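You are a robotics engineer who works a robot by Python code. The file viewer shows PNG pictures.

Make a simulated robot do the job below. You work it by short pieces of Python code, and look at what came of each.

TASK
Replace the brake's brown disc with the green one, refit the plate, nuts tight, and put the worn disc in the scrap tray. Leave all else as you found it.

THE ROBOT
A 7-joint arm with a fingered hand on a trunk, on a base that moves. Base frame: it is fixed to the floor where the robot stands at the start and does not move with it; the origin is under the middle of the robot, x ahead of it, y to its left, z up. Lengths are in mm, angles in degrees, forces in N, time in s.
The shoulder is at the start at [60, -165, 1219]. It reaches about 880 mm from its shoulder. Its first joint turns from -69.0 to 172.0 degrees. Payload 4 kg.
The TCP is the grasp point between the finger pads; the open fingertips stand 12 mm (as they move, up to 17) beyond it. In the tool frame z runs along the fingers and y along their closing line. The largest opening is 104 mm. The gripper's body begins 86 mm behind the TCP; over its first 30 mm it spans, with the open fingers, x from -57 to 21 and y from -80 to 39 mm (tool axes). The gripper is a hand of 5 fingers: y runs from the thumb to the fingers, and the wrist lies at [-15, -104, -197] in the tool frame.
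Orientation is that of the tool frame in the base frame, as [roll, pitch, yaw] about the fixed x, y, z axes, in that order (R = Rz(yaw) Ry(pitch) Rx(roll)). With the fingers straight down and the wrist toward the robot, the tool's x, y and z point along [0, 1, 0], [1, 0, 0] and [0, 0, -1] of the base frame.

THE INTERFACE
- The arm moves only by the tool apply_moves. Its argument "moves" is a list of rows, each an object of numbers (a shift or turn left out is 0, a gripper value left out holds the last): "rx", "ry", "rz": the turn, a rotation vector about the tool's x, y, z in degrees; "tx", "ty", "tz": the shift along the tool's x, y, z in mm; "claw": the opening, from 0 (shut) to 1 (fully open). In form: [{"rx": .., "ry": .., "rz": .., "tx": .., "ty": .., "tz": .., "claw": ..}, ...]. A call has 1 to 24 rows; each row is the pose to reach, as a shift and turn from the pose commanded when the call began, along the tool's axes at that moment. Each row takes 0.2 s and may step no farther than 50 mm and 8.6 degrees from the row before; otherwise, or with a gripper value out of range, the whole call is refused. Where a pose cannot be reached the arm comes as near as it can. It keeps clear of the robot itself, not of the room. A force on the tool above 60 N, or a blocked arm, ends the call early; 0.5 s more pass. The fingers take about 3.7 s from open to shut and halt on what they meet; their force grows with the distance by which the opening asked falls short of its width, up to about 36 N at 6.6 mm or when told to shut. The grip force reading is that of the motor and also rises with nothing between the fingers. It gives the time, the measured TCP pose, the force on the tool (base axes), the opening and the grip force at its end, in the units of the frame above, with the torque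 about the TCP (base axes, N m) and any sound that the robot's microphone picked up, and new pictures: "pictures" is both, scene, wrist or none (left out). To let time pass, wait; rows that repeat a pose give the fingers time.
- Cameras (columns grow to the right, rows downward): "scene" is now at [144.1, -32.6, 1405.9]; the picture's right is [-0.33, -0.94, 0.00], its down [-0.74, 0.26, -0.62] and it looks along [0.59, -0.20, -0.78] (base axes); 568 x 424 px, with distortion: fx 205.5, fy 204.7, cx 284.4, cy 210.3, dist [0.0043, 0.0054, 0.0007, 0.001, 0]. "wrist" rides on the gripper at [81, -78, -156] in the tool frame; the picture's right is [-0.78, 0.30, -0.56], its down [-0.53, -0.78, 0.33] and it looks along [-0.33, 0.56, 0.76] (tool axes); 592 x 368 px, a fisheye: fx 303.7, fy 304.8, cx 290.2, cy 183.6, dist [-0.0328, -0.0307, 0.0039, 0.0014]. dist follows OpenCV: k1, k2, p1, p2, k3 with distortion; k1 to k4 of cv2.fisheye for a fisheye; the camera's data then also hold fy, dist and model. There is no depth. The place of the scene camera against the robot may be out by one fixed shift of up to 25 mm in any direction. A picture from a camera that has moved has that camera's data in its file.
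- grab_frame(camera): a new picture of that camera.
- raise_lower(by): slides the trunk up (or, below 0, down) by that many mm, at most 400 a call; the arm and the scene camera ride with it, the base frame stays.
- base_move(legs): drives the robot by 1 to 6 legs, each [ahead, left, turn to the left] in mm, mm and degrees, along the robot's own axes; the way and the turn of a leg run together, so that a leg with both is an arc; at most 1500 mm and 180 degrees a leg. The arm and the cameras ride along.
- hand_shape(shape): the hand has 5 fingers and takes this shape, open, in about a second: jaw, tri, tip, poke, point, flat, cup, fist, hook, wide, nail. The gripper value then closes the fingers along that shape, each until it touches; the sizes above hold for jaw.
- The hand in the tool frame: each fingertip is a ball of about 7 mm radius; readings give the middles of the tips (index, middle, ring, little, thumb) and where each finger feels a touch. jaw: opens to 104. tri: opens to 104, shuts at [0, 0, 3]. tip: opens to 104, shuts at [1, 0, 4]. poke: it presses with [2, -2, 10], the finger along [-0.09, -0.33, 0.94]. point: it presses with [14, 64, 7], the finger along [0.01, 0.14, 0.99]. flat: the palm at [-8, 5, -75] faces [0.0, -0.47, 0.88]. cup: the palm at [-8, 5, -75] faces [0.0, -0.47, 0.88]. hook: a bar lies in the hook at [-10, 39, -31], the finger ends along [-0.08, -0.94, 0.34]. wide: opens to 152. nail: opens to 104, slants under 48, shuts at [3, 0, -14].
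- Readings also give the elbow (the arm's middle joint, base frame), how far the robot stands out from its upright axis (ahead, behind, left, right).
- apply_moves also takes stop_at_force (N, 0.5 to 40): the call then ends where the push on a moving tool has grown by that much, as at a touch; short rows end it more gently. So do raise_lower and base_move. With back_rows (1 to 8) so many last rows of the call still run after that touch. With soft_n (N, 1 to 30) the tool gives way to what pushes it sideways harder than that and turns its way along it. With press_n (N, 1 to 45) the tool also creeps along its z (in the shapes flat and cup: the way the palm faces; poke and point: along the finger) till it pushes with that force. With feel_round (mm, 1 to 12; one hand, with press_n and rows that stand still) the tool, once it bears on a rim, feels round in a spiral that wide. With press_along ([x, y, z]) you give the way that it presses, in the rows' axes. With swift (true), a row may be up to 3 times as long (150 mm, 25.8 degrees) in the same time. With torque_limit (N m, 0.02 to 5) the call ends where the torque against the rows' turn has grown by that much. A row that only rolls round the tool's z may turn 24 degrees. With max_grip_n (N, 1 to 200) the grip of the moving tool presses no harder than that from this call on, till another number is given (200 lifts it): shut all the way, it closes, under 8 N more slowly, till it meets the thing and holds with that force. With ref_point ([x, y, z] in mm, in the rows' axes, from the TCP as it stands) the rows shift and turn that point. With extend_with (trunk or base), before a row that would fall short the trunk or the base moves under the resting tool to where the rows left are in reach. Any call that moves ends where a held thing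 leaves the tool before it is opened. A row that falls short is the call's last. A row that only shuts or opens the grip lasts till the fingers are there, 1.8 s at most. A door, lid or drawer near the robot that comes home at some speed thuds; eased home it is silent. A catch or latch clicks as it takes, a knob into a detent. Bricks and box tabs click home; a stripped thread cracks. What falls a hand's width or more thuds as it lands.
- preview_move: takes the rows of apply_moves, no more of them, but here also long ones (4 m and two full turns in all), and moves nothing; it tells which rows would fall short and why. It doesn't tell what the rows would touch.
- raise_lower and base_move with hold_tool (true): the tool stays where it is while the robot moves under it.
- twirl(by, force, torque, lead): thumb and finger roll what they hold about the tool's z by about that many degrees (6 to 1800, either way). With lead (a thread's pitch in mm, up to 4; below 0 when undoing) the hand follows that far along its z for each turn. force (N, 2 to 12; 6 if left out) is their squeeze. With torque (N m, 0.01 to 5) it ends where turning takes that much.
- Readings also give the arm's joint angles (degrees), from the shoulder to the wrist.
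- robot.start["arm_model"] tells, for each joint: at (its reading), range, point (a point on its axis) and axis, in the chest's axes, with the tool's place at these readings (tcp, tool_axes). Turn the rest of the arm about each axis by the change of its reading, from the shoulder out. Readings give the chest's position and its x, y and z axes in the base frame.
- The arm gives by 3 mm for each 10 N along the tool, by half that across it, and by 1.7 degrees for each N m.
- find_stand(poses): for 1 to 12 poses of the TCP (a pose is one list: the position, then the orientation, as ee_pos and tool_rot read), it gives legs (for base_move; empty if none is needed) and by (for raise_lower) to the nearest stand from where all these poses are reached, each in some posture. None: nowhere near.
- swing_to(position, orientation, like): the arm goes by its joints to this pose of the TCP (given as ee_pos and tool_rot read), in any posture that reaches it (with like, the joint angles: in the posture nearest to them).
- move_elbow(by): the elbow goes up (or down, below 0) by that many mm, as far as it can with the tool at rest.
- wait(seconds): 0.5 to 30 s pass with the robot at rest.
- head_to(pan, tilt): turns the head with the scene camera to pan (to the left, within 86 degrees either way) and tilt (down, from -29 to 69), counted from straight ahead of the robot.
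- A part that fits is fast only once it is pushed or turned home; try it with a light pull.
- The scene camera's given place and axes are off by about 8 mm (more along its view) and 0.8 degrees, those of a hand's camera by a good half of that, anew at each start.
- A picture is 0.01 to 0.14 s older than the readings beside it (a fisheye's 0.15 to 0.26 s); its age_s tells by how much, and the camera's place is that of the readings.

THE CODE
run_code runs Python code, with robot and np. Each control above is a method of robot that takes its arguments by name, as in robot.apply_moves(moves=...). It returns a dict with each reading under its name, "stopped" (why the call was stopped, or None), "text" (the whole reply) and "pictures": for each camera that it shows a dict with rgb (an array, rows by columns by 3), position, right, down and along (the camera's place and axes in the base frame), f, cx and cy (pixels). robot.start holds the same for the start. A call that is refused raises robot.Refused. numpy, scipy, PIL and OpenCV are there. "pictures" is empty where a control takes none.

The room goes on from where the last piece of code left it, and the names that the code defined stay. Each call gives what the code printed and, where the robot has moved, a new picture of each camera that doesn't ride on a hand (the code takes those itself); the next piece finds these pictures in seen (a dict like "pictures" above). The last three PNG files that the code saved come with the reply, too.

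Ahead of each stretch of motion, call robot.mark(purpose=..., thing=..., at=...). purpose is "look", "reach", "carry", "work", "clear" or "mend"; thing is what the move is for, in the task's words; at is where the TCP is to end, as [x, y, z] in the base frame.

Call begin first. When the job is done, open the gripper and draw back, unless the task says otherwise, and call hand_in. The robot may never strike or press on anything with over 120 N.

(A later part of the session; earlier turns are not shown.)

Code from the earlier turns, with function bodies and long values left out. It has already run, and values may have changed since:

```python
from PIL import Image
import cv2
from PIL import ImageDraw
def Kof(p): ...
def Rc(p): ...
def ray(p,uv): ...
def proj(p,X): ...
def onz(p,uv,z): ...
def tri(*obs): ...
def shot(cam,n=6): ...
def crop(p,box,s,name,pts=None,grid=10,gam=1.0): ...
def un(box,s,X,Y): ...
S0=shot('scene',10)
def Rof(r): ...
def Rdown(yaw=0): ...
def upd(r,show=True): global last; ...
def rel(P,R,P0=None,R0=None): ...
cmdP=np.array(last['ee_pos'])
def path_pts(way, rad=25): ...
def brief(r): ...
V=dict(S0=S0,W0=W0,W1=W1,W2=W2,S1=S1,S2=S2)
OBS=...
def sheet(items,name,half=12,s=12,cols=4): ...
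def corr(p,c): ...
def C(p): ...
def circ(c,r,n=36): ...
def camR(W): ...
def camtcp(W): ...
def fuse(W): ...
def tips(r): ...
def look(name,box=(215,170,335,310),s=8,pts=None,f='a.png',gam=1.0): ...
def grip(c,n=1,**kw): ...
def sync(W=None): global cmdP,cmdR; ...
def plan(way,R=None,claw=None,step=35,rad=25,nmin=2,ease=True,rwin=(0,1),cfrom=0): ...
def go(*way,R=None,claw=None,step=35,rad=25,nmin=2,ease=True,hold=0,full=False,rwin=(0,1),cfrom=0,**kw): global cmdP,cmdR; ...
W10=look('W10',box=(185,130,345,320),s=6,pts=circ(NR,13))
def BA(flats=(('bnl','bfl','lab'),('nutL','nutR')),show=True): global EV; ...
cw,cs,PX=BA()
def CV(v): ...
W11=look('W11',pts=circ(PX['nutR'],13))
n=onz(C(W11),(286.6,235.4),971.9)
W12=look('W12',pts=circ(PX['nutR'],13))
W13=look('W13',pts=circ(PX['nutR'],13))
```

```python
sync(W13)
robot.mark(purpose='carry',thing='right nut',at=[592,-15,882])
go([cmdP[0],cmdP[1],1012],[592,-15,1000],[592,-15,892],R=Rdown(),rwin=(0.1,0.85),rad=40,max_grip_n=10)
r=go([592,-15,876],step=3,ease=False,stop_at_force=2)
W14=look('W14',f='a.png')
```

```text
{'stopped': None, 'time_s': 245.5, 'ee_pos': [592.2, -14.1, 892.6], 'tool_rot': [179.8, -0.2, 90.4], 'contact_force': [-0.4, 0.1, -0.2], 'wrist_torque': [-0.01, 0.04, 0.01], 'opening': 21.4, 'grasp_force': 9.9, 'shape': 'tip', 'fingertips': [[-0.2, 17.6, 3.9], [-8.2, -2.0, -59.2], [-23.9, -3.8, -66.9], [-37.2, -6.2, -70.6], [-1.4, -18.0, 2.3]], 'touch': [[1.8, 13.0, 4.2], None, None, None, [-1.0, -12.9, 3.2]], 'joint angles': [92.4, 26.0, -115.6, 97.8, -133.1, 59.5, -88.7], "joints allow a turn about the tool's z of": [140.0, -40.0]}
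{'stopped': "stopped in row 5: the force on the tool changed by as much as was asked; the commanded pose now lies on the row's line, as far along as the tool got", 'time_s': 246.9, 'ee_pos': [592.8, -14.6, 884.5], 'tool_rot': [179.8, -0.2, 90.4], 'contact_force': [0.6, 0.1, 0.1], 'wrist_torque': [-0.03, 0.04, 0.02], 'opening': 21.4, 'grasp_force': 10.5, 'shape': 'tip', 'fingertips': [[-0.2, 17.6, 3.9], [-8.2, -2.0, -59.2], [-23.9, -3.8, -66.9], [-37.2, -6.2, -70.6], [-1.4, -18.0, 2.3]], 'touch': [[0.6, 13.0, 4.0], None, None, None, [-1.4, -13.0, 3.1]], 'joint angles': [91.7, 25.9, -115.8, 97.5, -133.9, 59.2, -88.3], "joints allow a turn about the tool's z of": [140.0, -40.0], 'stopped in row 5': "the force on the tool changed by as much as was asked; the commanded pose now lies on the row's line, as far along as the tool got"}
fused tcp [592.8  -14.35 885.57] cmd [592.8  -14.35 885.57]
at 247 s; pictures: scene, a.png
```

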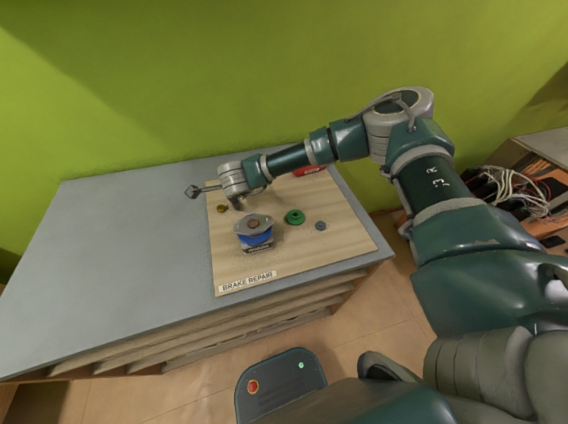

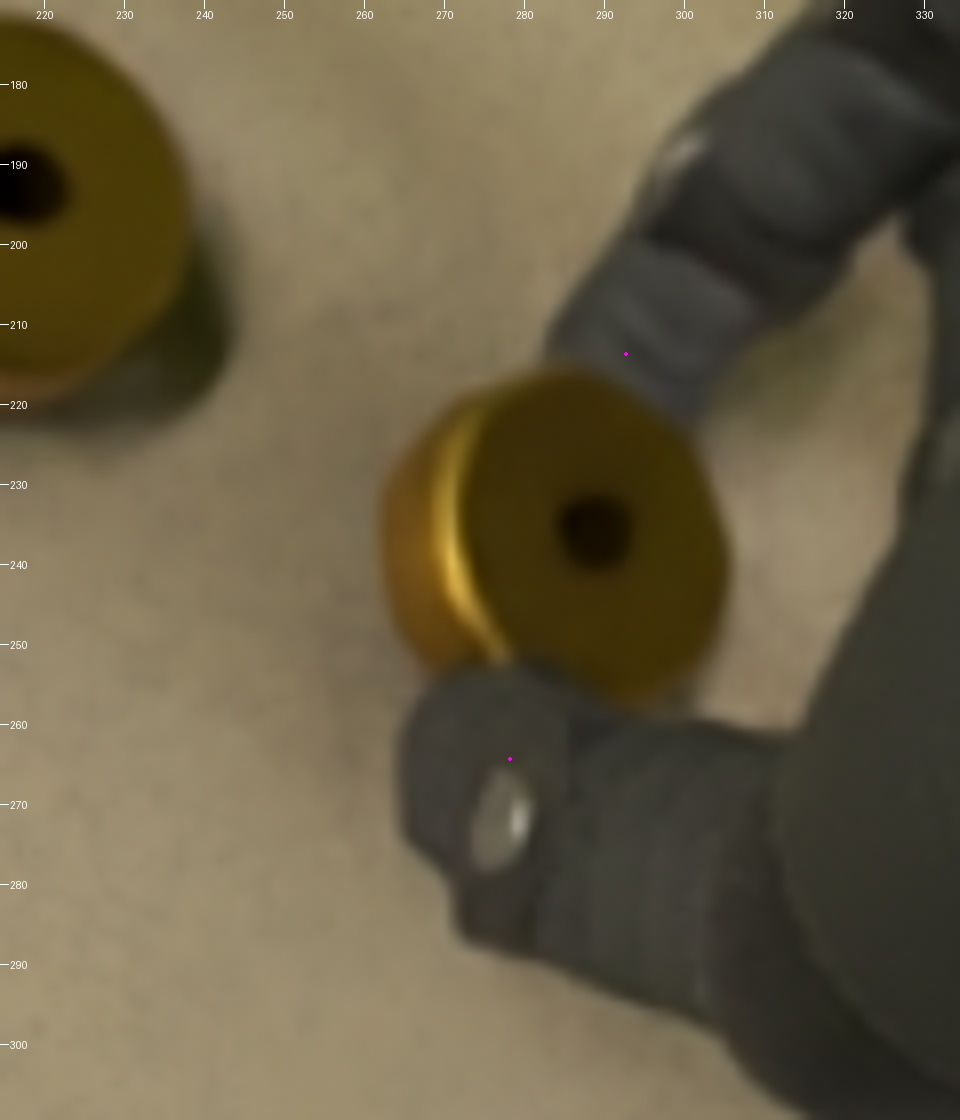

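```python
robot.mark(purpose='clear',thing='right nut',at=[592,-15,885])
grip(0.42)
W15=look('W15',box=(185,160,335,290),s=6,f='a.png')
crop(W12,(165,105,310,280),7,'b.png',gam=0.8)
crop(W10,(120,150,290,295),7,'c.png',gam=0.8)
```

```text
{'stopped': None, 'time_s': 248.6, 'ee_pos': [591.7, -14.4, 884.7], 'tool_rot': [179.8, -0.2, 90.4], 'contact_force': [-0.8, 0.9, -0.3], 'mean force': [0.07, 0.03, 0.2], 'wrist_torque': [-0.02, 0.04, -0.02], 'opening': 42.7, 'grasp_force': 0.0, 'shape': 'tip', 'fingertips': [[-0.1, 29.2, 3.6], [-9.0, -3.3, -48.0], [-25.1, -6.5, -57.3], [-37.3, -7.5, -62.4], [1.1, -29.7, 2.7]], 'joint angles': [91.6, 25.8, -115.8, 97.6, -134.0, 59.2, -88.1], "joints allow a turn about the tool's z of": [140.0, -40.0]}
fused tcp [592.18 -14.14 884.32] cmd [592.8  -14.35 885.57]
at 249 s; pictures: scene, a.png, b.png, c.png
```

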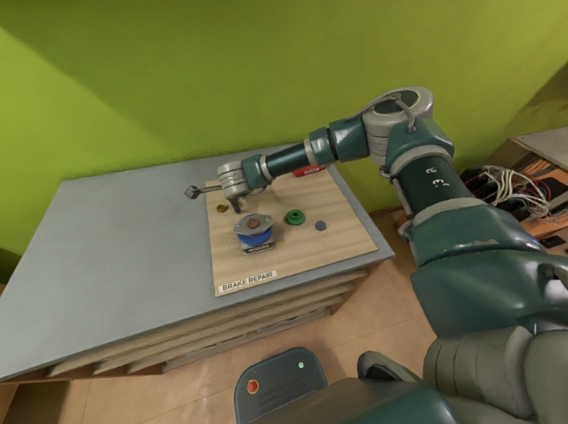

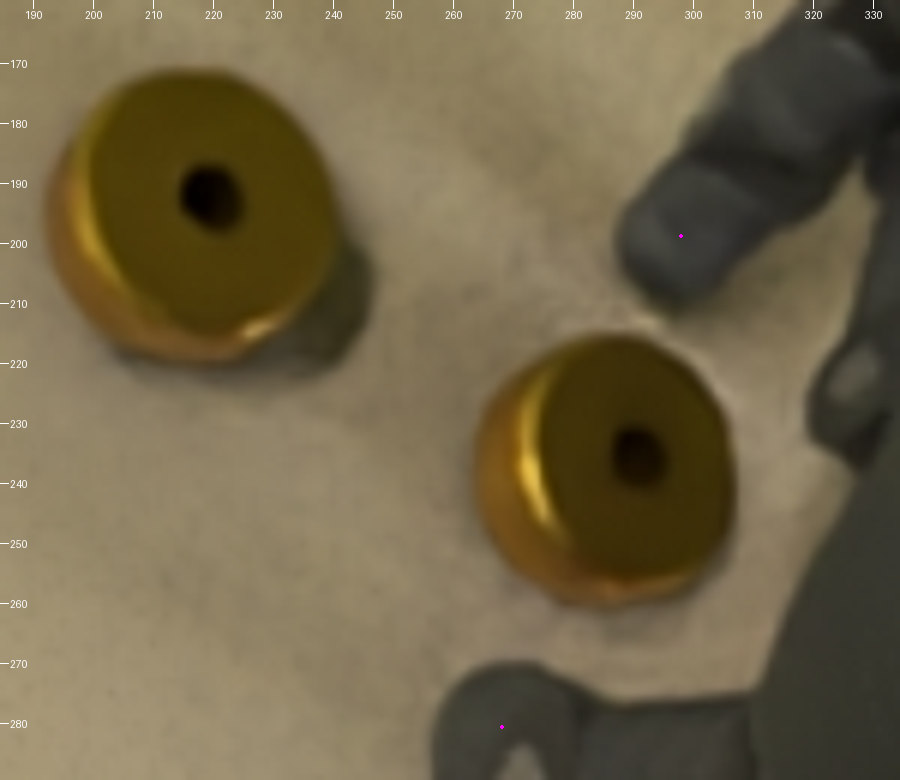

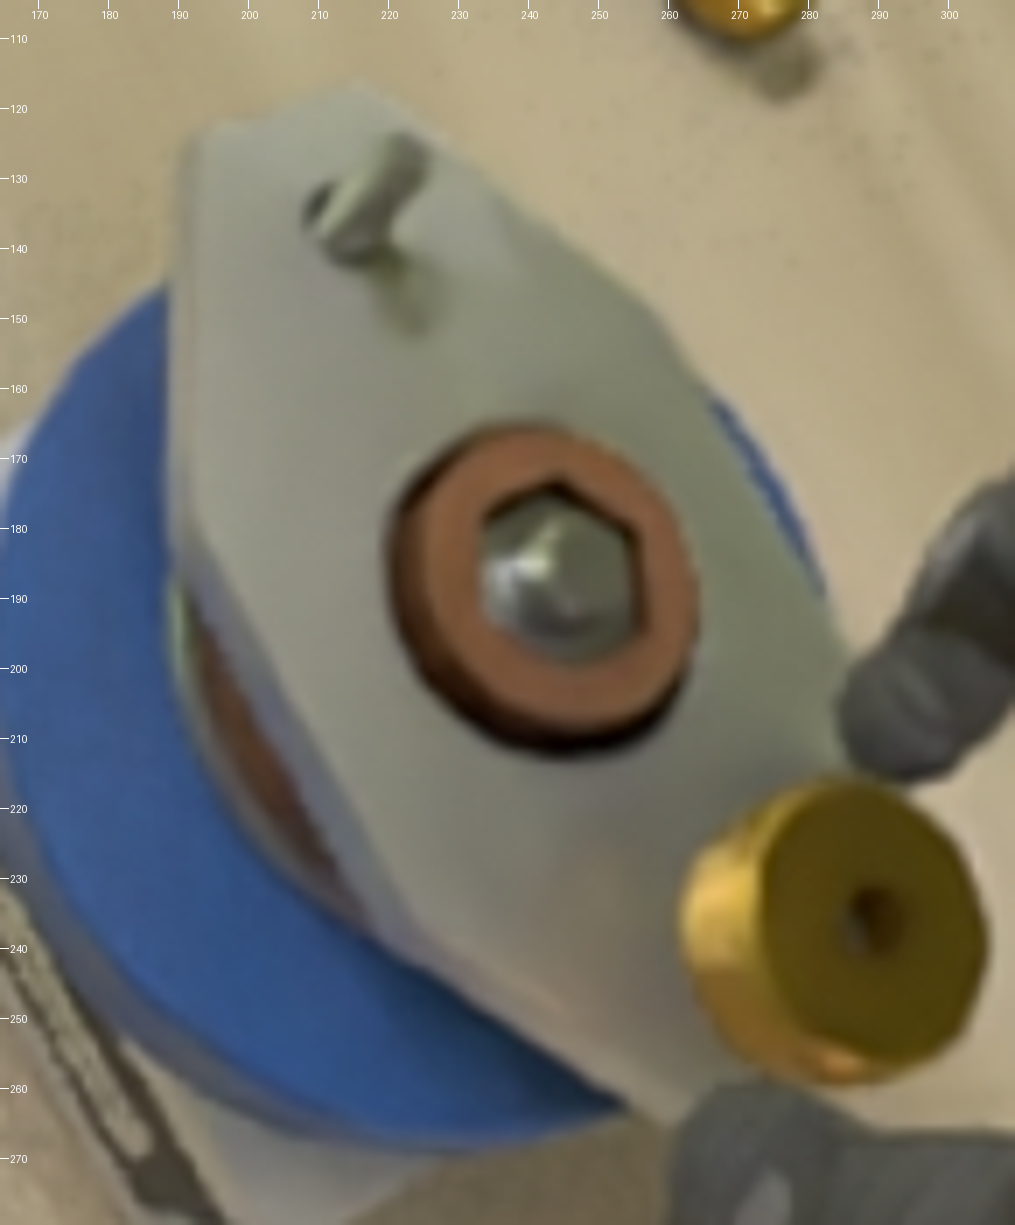

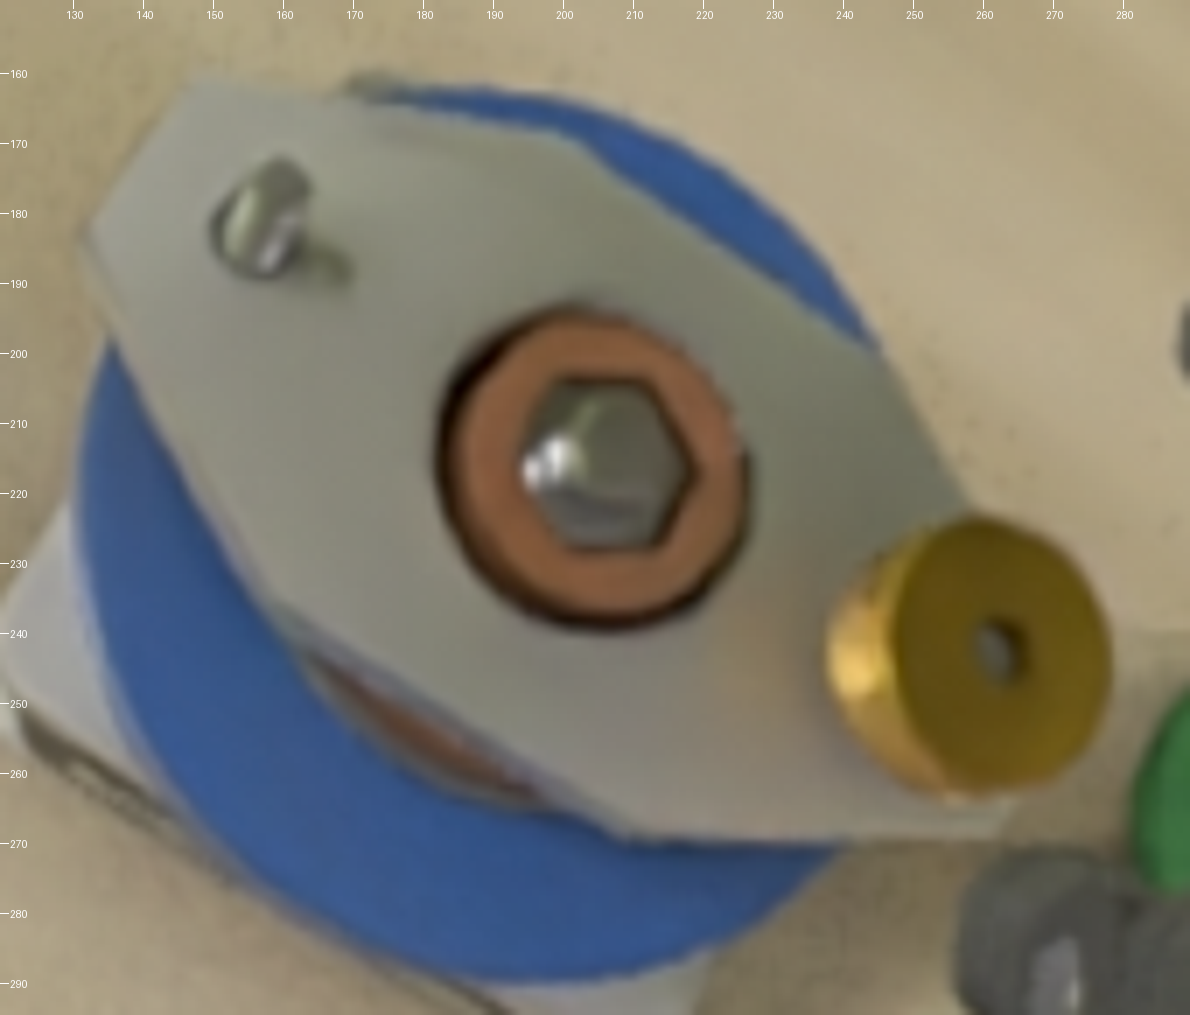

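```python
V['W12']=W12;V['W15']=W15
OBS['nutLb']['W15']=(219.7,192.5)
OBS['hub']=dict(W10=(206.3,215.4),W12=(244.8,187.0),S0=(253,222))
OBS['pfl']=dict(W10=(200.8,168.6),W12=(257.3,148.3),W2=(279.5,236.6))   # plate top, far-left shoulder
OBS['pfe']=dict(W10=(147.3,161),W12=(215.8,116.3))
OBS['studL']=dict(W10=(160,175.5),W12=(222.5,126.5))
del OBS['pc']
ks=('bnl','lab','bfl','nutLb')
sheet([(W12,proj(C(W12),PX[k])[0]) for k in ks]+[(W15,proj(C(W15),PX['bfl'])[0])],'a.png')
print([proj(C(W12),PX[k])[0] for k in ks],proj(C(W15),PX['bfl'])[0])
cw,cs,PX=BA()
def top(p,c,z,half=65,s=8,gam=0.8,marks=None,grid=10):
    # top view: x up, y to the left
    n=int(2*half*s);i,j=np.mgrid[0:n,0:n]
    X=np.c_[c[0]+half-(i.ravel()+.5)/s,c[1]+half-(j.ravel()+.5)/s,np.full(n*n,float(z))]
    uv=proj(p,X).astype(np.float32).reshape(n,n,2)
    im=cv2.remap(p['rgb'],uv[...,0],uv[...,1],cv2.INTER_CUBIC)
    im=Image.fromarray((255*(im/255.)**gam).astype(np.uint8));d=ImageDraw.Draw(im)
    if grid:
        for x in range(int(c[0]-half)//grid*grid,int(c[0]+half)+1,grid):
            Y=(c[0]+half-x)*s;d.line([0,Y,8,Y],fill='white');d.text((10,Y-5),str(x),fill='white')
        for y in range(int(c[1]-half)//grid*grid,int(c[1]+half)+1,grid):
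            Xp=(c[1]+half-y)*s;d.line([Xp,0,Xp,8],fill='white');d.text((Xp-8,9),str(y),fill='white')
    if marks is not None:
        for m in marks:
            Xp,Y=(c[1]+half-m[1])*s,(c[0]+half-m[0])*s;d.ellipse([Xp-1.5,Y-1.5,Xp+1.5,Y+1.5],fill=(255,0,255))
    return im
def side(ims,name):
    out=Image.new('RGB',(sum(i.size[0]+4 for i in ims),max(i.size[1] for i in ims)));x=0
    for i in ims: out.paste(i,(x,0));x+=i.size[0]+4
    out.save(name)
zp=(PX['pfl'][2]+PX['pfe'][2])/2
side([top(CV(v),(447,-45),zp,s=5) for v in('W10','W12')],'b.png')
```

```text
[array([ 24.26, 144.93]), array([ 46.23, 144.04]), array([320.14,  63.22]), array([272.21,  96.54])] [252.5   40.46]
cost 69.1878104831198 80
cw [ 0.44  3.1   8.23 -0.13  0.11  0.06] [0.74 0.76 1.93 0.12 0.13 0.22]
cs [-7.33 12.22 -9.91 -0.53  0.26 -0.79] [2.95 2.93 3.3  0.31 0.31 0.3 ]
bnl [321.8  88.8 870.8] [1.2 1.1 1.8]
bfl [741.8  74.7 870.7] [1.8 1.1 1.8]
lab [344.8  79.  870.5] [1.2 1.1 1.8]
nutL [448.5  -6.  972. ] [1.2 1.1 2.3]
grey [ 429.4 -244.2  881. ] [1.3 2.5 2.9]
nutR [445.9 -84.7 972. ] [1.3 1.1 2.3]
nutLb [590.5  35.2 886.7] [1.2 0.9 1.9]
hub [447.6 -45.9 958.8] [1.3 0.8 2.3]
pfl [475.9 -26.8 956.1] [1.1 0.8 1.8]
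pfe [459.    7.1 954.5] [1.4 0.9 2.5]
studL [449.   -6.4 969.3] [1.3 0.8 2.3]
at 249 s; pictures: a.png, b.png
```

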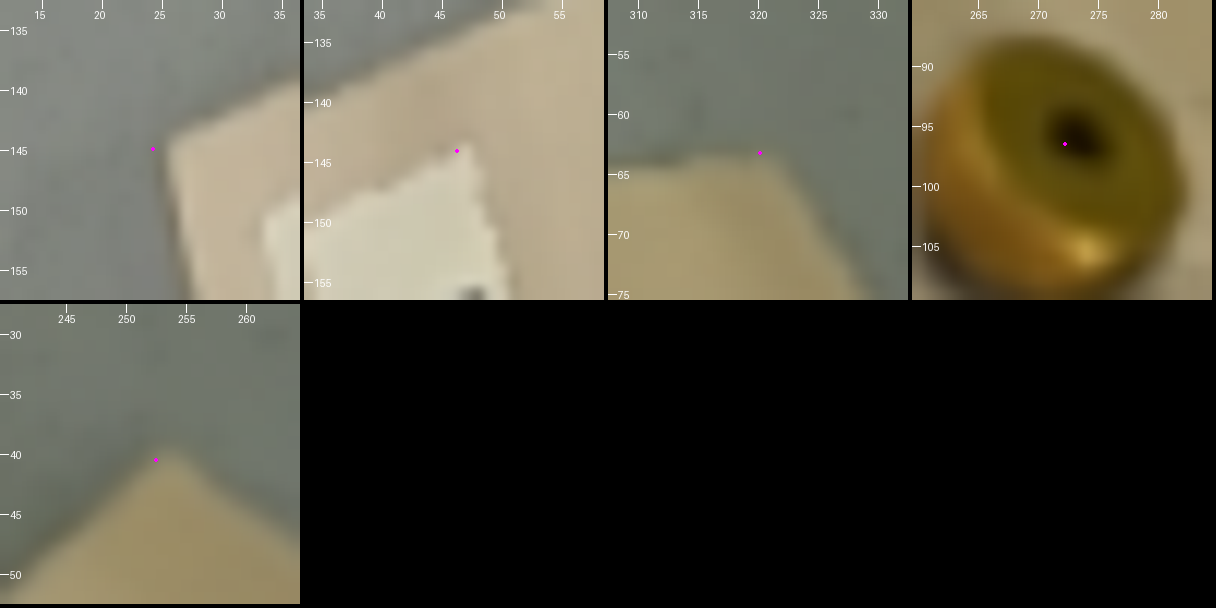

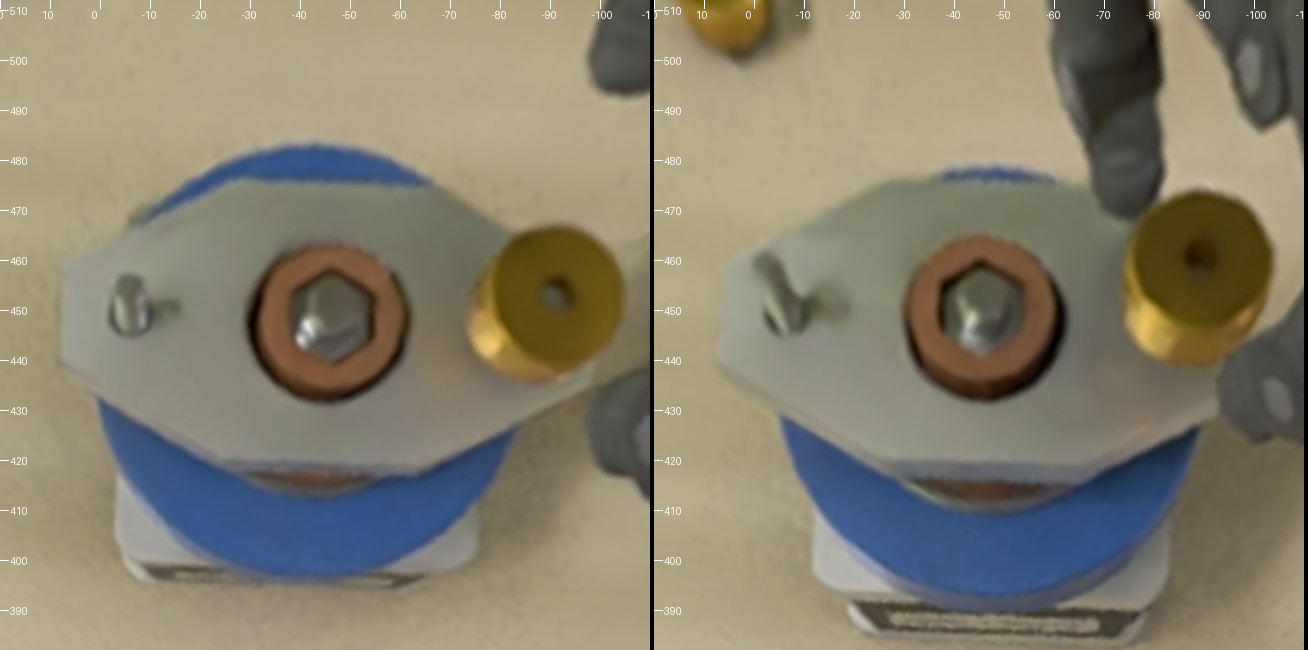

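```python
OBS['bnl']['W12']=(25.5,144.3);OBS['lab']['W12']=(47.2,143.3);OBS['bfl']['W12']=(321,63);OBS['nutLb']['W12']=(273.2,96.2);OBS['bfl']['W15']=(253.4,38.8)
V['W13']=W13
sheet([(W13,proj(C(W13),PX[k])[0]) for k in ks+('hub','studL')],'a.png')
print([proj(C(W13),PX[k])[0] for k in ks+('hub','studL')])
crop(W13,(268,285,338,352),12,'b.png',gam=0.7,grid=5)
crop(S0,(280,203,310,230),25,'c.png',gam=0.8,grid=5)
```

```text
[array([ 24.72, 145.81]), array([ 46.39, 144.92]), array([317.83,  63.44]), array([269.51,  97.24]), array([239.31, 190.25]), array([217.55, 130.97])]
at 249 s; pictures: a.png, b.png, c.png
```

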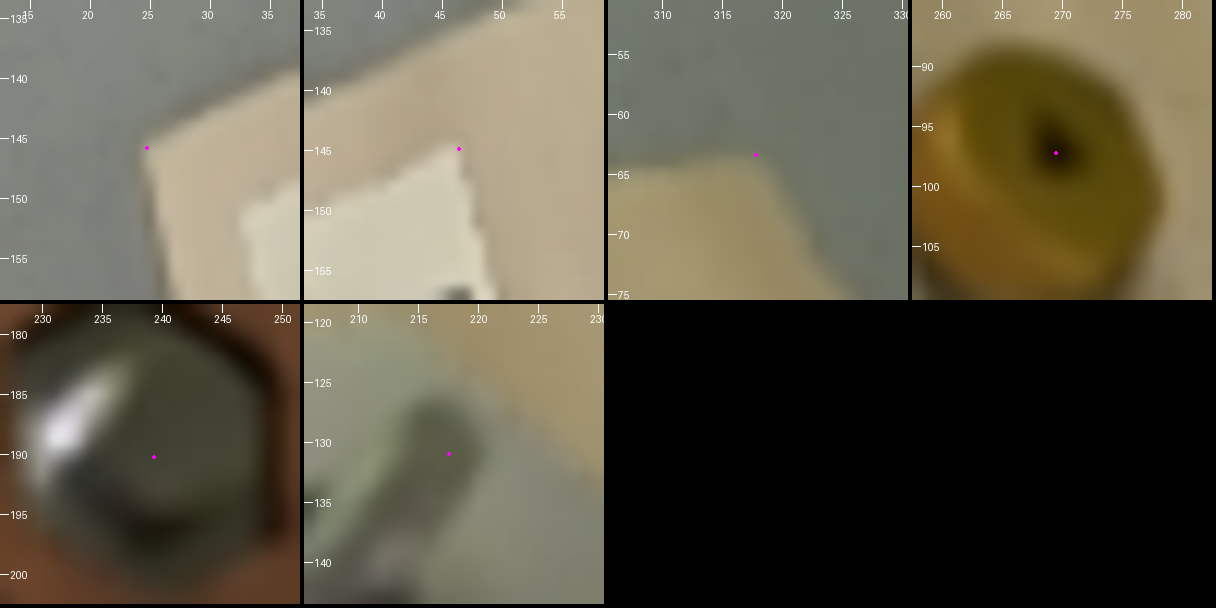

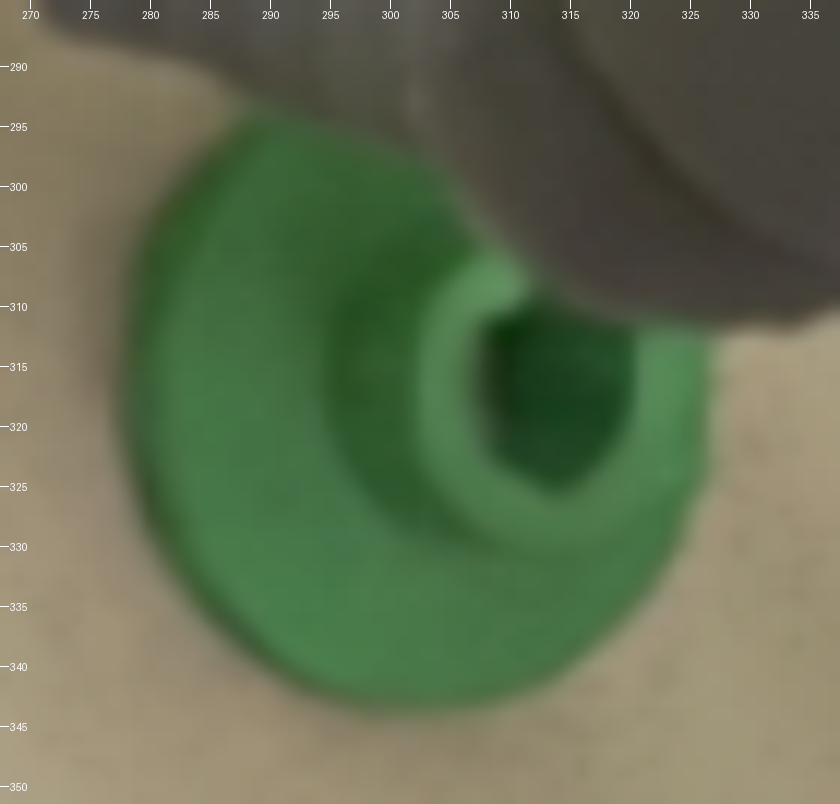

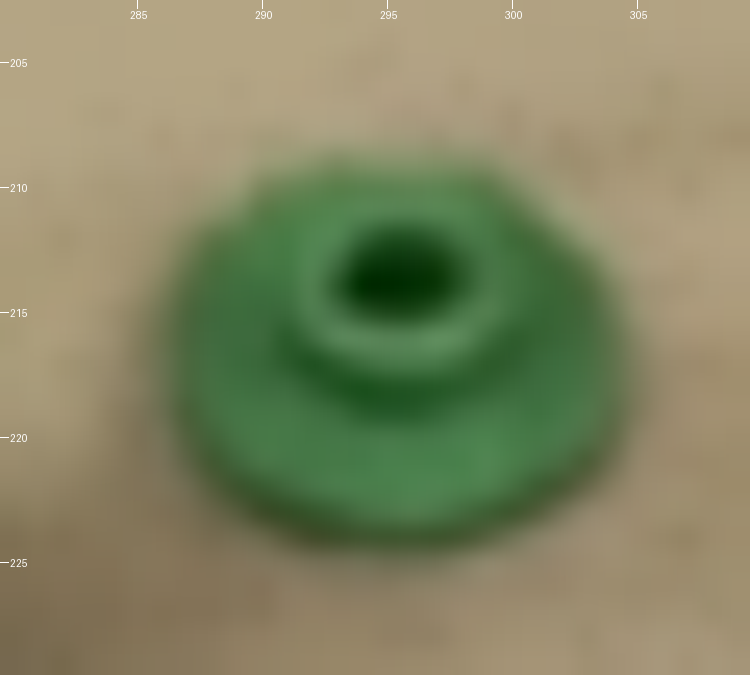

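```python
for k,uv in zip(ks+('hub','studL'),[(24.6,145.4),(46.3,144.2),(317.7,63.1),(269.4,96.9),(238.7,188.7),(217,130)]): OBS[k]['W13']=uv
OBS['ghub']=dict(S0=(295.4,213.4),W13=(313.8,317.0))
cw,cs,PX=BA()
G=PX['ghub'];zb=PX['bfl'][2]
crop(W13,(268,285,338,352),12,'b.png',gam=0.7,grid=5,pts=proj(CV('W13'),np.r_[circ(G,14),circ([G[0],G[1],zb+7],14),circ([G[0],G[1],zb+7],29),circ([G[0],G[1],zb],29)]))
H=(PX['nutL']+PX['nutR'])/2;H=(H+PX['hub'])/2;print(H)
crop(W12,(135,105,310,295),6,'a.png',gam=0.8,pts=proj(CV('W12'),np.r_[circ([H[0],H[1],959],14),circ([H[0],H[1],943],29,72),circ([H[0],H[1],930],48,72)]))
```

```text
cost 73.36568620177988 103
cw [ 0.55  3.24  8.41 -0.11  0.09  0.12] [0.7  0.73 1.82 0.11 0.12 0.2 ]
cs [-7.59 12.63 -9.31 -0.5   0.26 -0.75] [2.88 2.85 3.22 0.3  0.31 0.28]
bnl [322.   88.8 870.9] [1.2 1.1 1.6]
bfl [741.9  74.7 870.9] [1.5 1.  1.6]
lab [344.9  79.1 870.7] [1.1 1.  1.6]
nutL [448.3  -5.8 972.3] [1.2 1.  2.2]
grey [ 429.3 -243.6  881. ] [1.3 2.4 2.8]
nutR [445.6 -84.3 972.4] [1.3 1.  2.2]
nutLb [590.5  35.1 886.8] [1.  0.8 1.6]
hub [447.  -45.4 959.9] [1.1 0.7 1.9]
pfl [475.5 -26.5 956.7] [1.1 0.7 1.7]
pfe [458.4   7.2 955.5] [1.2 0.8 2.1]
studL [448.6  -6.3 969.9] [1.1 0.7 1.9]
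ghub [ 478.3 -179.1  902.1] [4.1 3.5 6.6]
[446.98 -45.25 966.13]
at 249 s; pictures: b.png, a.png
```

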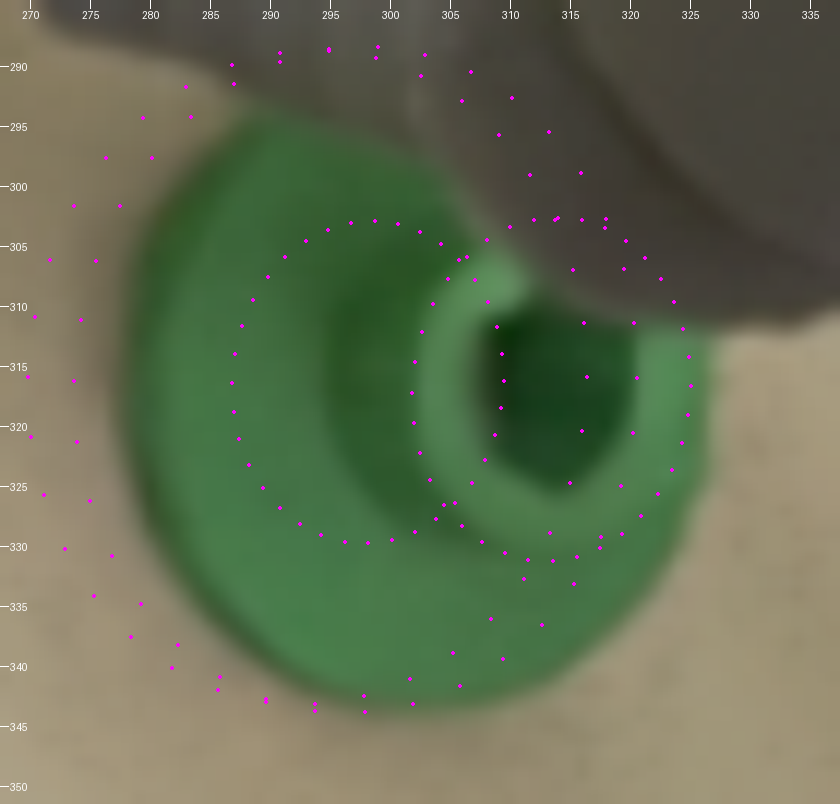

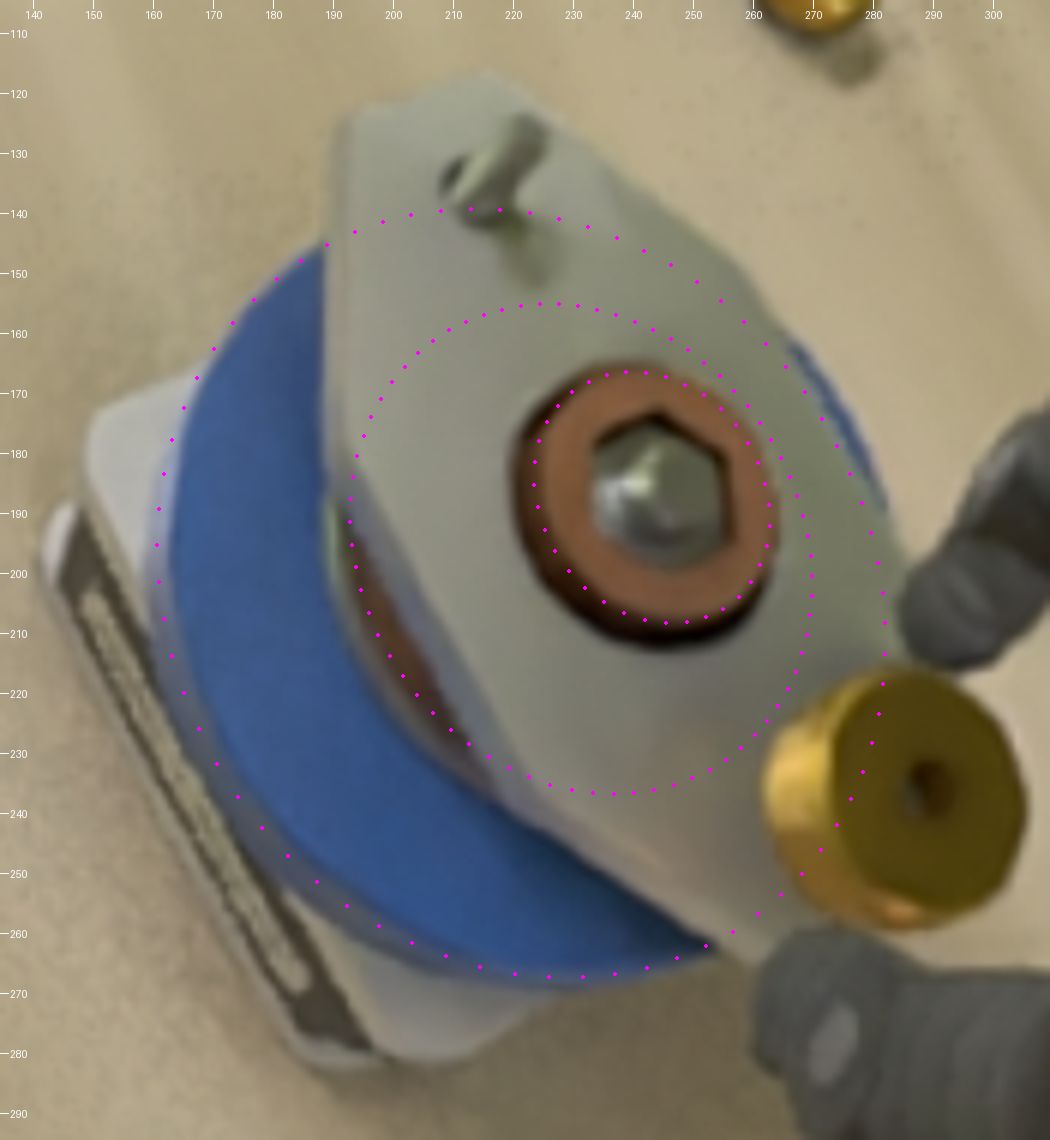

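```python
H=np.array([447.3,-45.5])
robot.mark(purpose='reach',thing='plate',at=[447.3,-45.5,958])
go([592,-14.5,1005],[447.3,-45.5,1022],[447.3,-45.5,1000],R=Rdown(-2),rad=40,claw=0.72,cfrom=0.15)
upd(robot.hand_shape(shape='tri'))
W16=look('W16',box=(165,120,365,330),s=5,f='a.png')
```

```text
{'stopped': None, 'time_s': 251.4, 'ee_pos': [445.4, -44.6, 999.8], 'tool_rot': [-179.9, 0.0, 88.0], 'contact_force': [0.1, 0.4, -0.5], 'wrist_torque': [-0.03, 0.0, -0.02], 'opening': 76.0, 'grasp_force': 0.0, 'shape': 'tip', 'fingertips': [[0.0, 44.6, 3.6], [-9.0, -3.3, -48.0], [-26.2, -6.9, -54.8], [-37.0, -9.6, -62.9], [-0.5, -46.3, 3.3]], 'joint angles': [106.5, 38.0, -111.7, 133.0, -125.8, 79.1, -76.3], "joints allow a turn about the tool's z of": [280.0, -60.0]}
time_s: 252.3
ee_pos: [445.3, -44.5, 1000.1]
tool_rot: [-179.9, 0.0, 88.0]
contact_force: [0.2, -1.0, -0.3]
wrist_torque: [-0.03, 0.02, 0.03]
opening: 100.5
grasp_force: 0.1
shape: tri
fingertips: [[8.9, 58.3, 3.3], [-9.5, 54.2, 4.8], [-26.2, -6.9, -54.8], [-37.0, -9.6, -62.9], [-0.5, -58.7, 1.4]]
joint angles: [106.6, 38.0, -111.7, 133.0, -125.7, 79.1, -76.3]
elbow: [329.8, -360.4, 1292.3]
trunk travel left (down, up): [-714.0, 196.0]
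robot x, y, heading: [-2.8, 2.9, -0.2]
stands out: [520.0, 240.0, 240.0, 436.0]
chest position: [2.8, -2.5, 1219.4]
chest axes: [[1.0, 0.0, -0.0024], [0.0, 1.0, 0.0022], [0.0024, -0.0022, 1.0]]
head pan, tilt: [-19.1, 51.6]
fused tcp [445.5  -44.38 999.8 ] cmd [ 447.3  -45.5 1000. ]
at 252 s; pictures: scene, a.png
```

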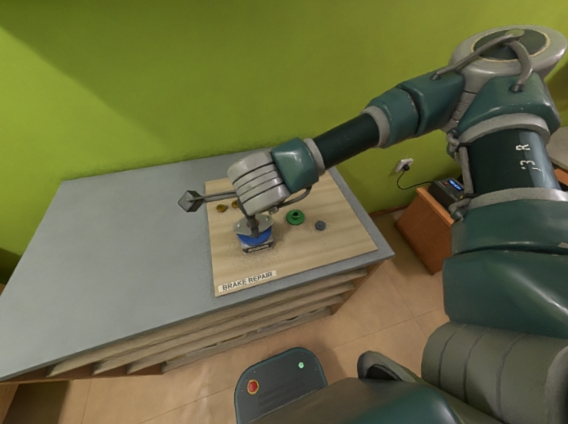

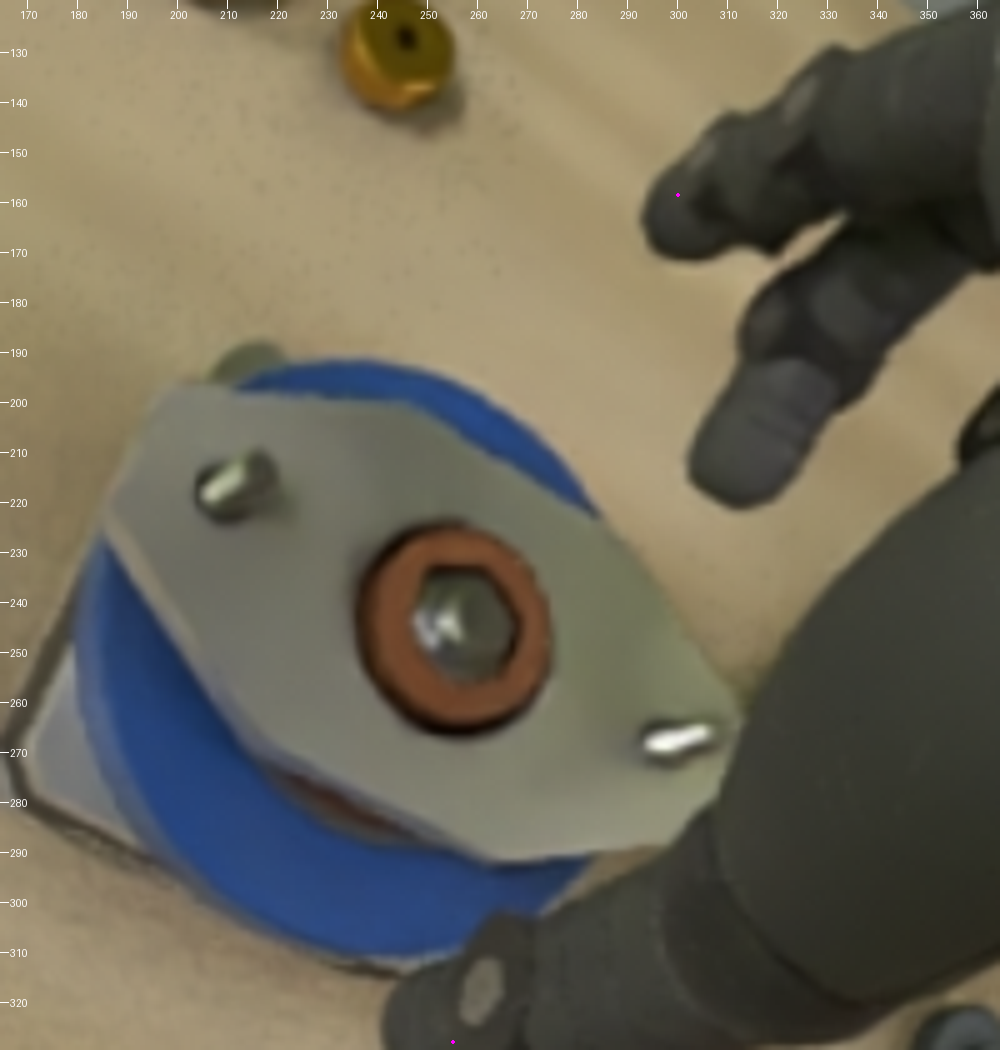

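```python
cmdP=(cmdP+2*W16['P'])/3
go([447.3,-45.5,958.5],claw=0.66,step=12,stop_at_force=5)
plate=np.array([[28,20],[11,53],[-11,53],[-28,20],[-28,-20],[-11,-53],[11,-53],[28,-20]])
def poly(c,z,pts,yaw,n=8):
    a=np.radians(yaw);M=np.array([[np.cos(a),-np.sin(a)],[np.sin(a),np.cos(a)]])
    q=np.concatenate([np.linspace(pts[i],pts[(i+1)%len(pts)],n,endpoint=False) for i in range(len(pts))])@M.T+np.array(c[:2])
    return np.c_[q,np.full(len(q),float(z))]
W17=look('W17',box=(185,140,355,320),s=6,f='a.png',pts=poly(H,956,plate,-2))
```

```text
{'stopped': None, 'time_s': 254.6, 'ee_pos': [447.1, -47.4, 959.2], 'tool_rot': [-179.9, 0.0, 87.9], 'contact_force': [-0.4, 0.1, -0.4], 'wrist_torque': [-0.02, 0.01, 0.0], 'opening': 66.9, 'grasp_force': 0.0, 'shape': 'tri', 'fingertips': [[8.9, 41.8, 4.4], [-8.8, 40.5, 3.4], [-24.0, -6.8, -55.9], [-35.5, -8.7, -62.5], [-0.6, -42.9, 2.9]], 'joint angles': [101.2, 37.4, -115.1, 131.7, -133.4, 77.8, -73.9], "joints allow a turn about the tool's z of": [280.0, -60.0]}
fused tcp [447.43 -47.12 958.29] cmd [447.3 -45.5 958.5]
at 255 s; pictures: scene, a.png
```

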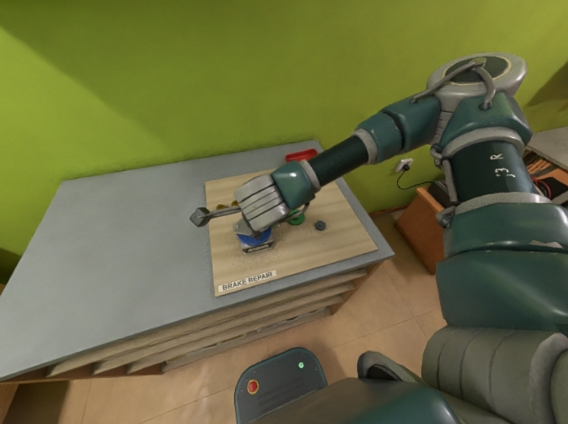

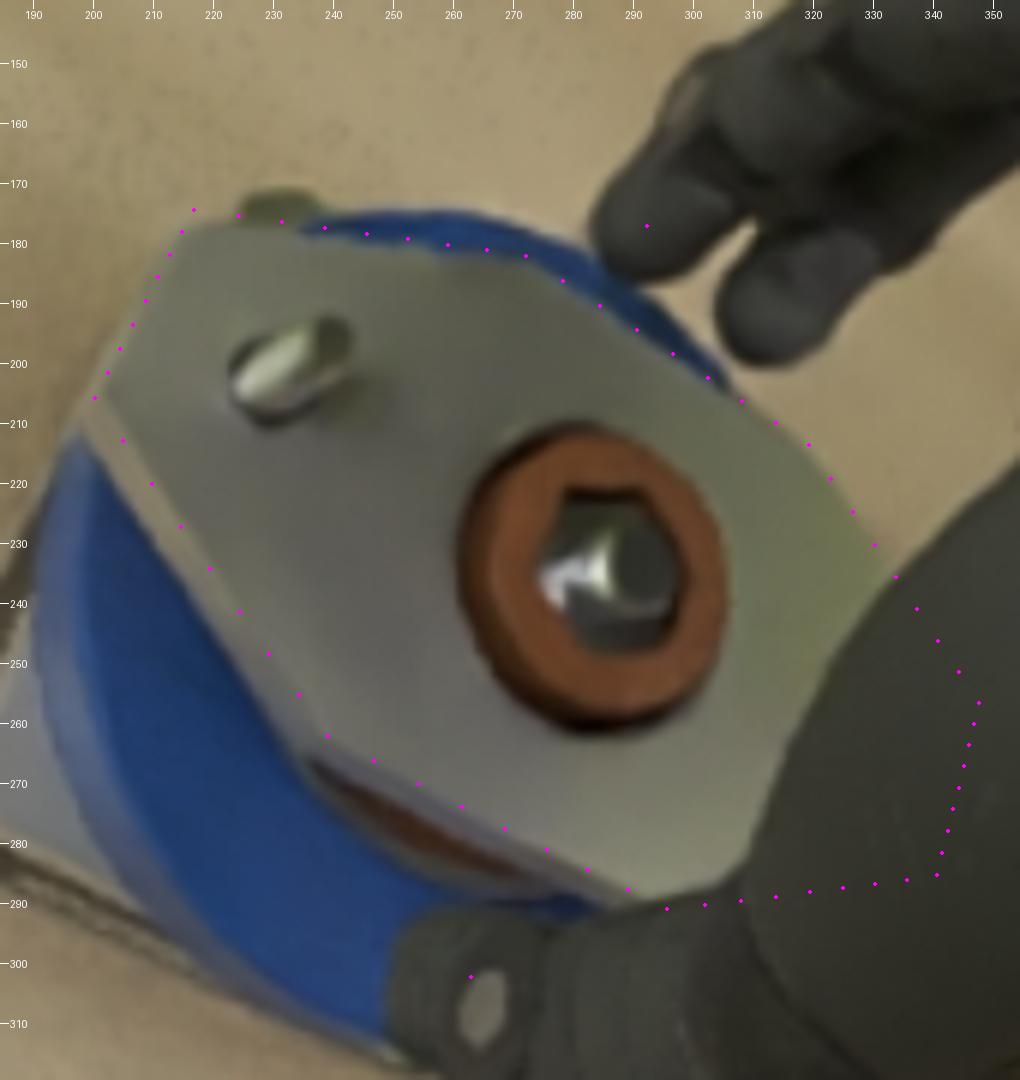

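```python
r=grip(0.42,2,max_grip_n=12)
W18=look('W18',box=(185,140,355,320),s=6,f='a.png',pts=poly(H,956,plate,-2))
```

```text
{'stopped': None, 'time_s': 255.9, 'ee_pos': [447.3, -47.5, 959.7], 'tool_rot': [-179.9, 0.0, 87.9], 'contact_force': [0.0, 0.8, 0.9], 'mean force': [0.22, -0.12, 0.49], 'wrist_torque': [-0.01, 0.04, -0.01], 'opening': 49.8, 'grasp_force': 12.4, 'shape': 'tri', 'fingertips': [[9.5, 33.3, 3.5], [-8.9, 32.5, 3.7], [-25.1, -6.4, -61.4], [-36.5, -8.1, -66.7], [0.0, -32.5, 2.4]], 'touch': [[8.7, 28.5, 3.9], [-8.6, 27.8, 3.7], None, None, [-0.1, -27.8, 5.2]], 'joint angles': [101.2, 37.4, -115.0, 131.7, -133.2, 77.8, -74.1], "joints allow a turn about the tool's z of": [280.0, -60.0]}
fused tcp [447.71 -47.1  958.89] cmd [447.3 -45.5 958.5]
at 256 s; pictures: scene, a.png
```

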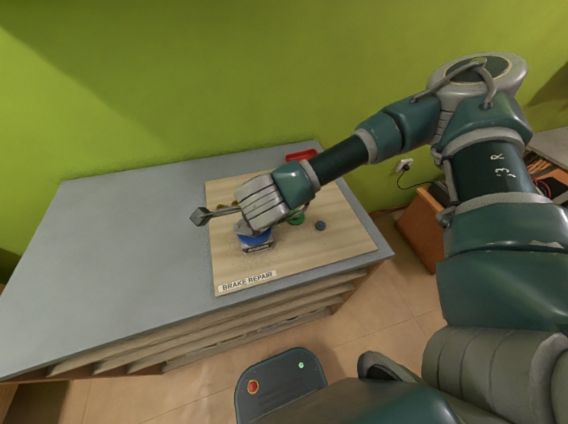

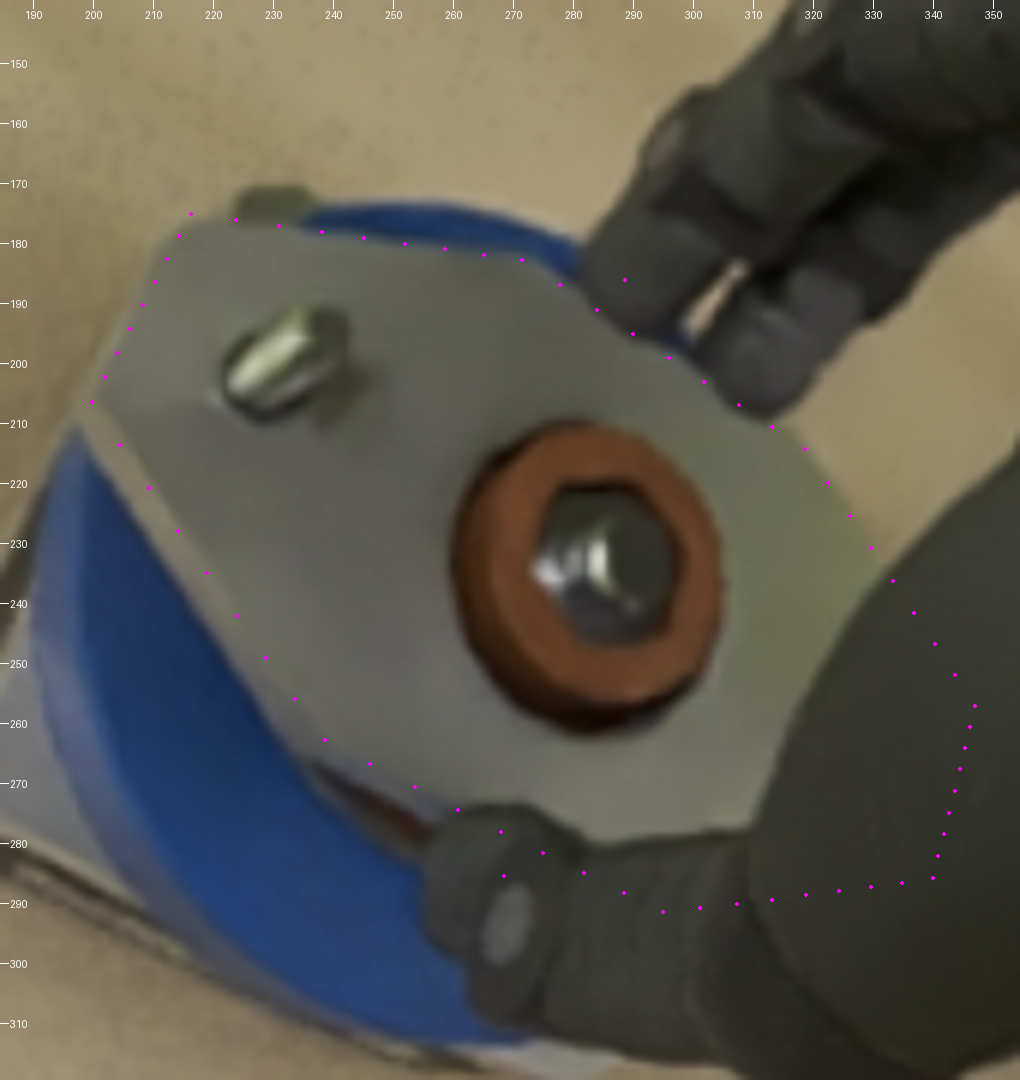

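```python
robot.mark(purpose='reach',thing='plate',at=[447.5,-46,956.5])
r=upd(robot.apply_moves(moves=[dict(claw=0.58),dict(tz=1.2,tx=0.5,claw=0.58),dict(tz=2.3,tx=1.0,claw=0.58),dict(tz=2.3,tx=1.0,claw=0.58),dict(tz=2.3,tx=1.0,claw=0.42),dict(tz=2.3,tx=1.0,claw=0.42)]),False);brief(r)
W19=look('W19',box=(185,140,355,320),s=6,f='a.png',pts=poly(H,956,plate,-2))
```

```text
{'stopped': None, 'time_s': 258.8, 'ee_pos': [447.7, -44.9, 955.4], 'tool_rot': [-180.0, 0.0, 88.0], 'contact_force': [1.3, -0.7, 0.4], 'mean force': [0.81, 0.01, -0.04], 'wrist_torque': [-0.03, 0.0, 0.0], 'opening': 50.6, 'grasp_force': 12.2, 'shape': 'tri', 'fingertips': [[9.5, 33.3, 3.5], [-8.3, 32.1, 4.5], [-24.2, -7.2, -63.4], [-35.9, -8.4, -67.8], [0.1, -33.9, 2.9]], 'touch': [[9.3, 28.4, 3.5], [-7.2, 28.3, 3.5], None, None, [-0.6, -28.4, 2.8]], 'joint angles': [100.8, 36.9, -115.1, 131.5, -133.8, 77.9, -73.6], "joints allow a turn about the tool's z of": [280.0, -60.0]}
fused tcp [447.84 -44.45 955.  ] cmd [447.3 -45.5 958.5]
at 259 s; pictures: scene, a.png
```

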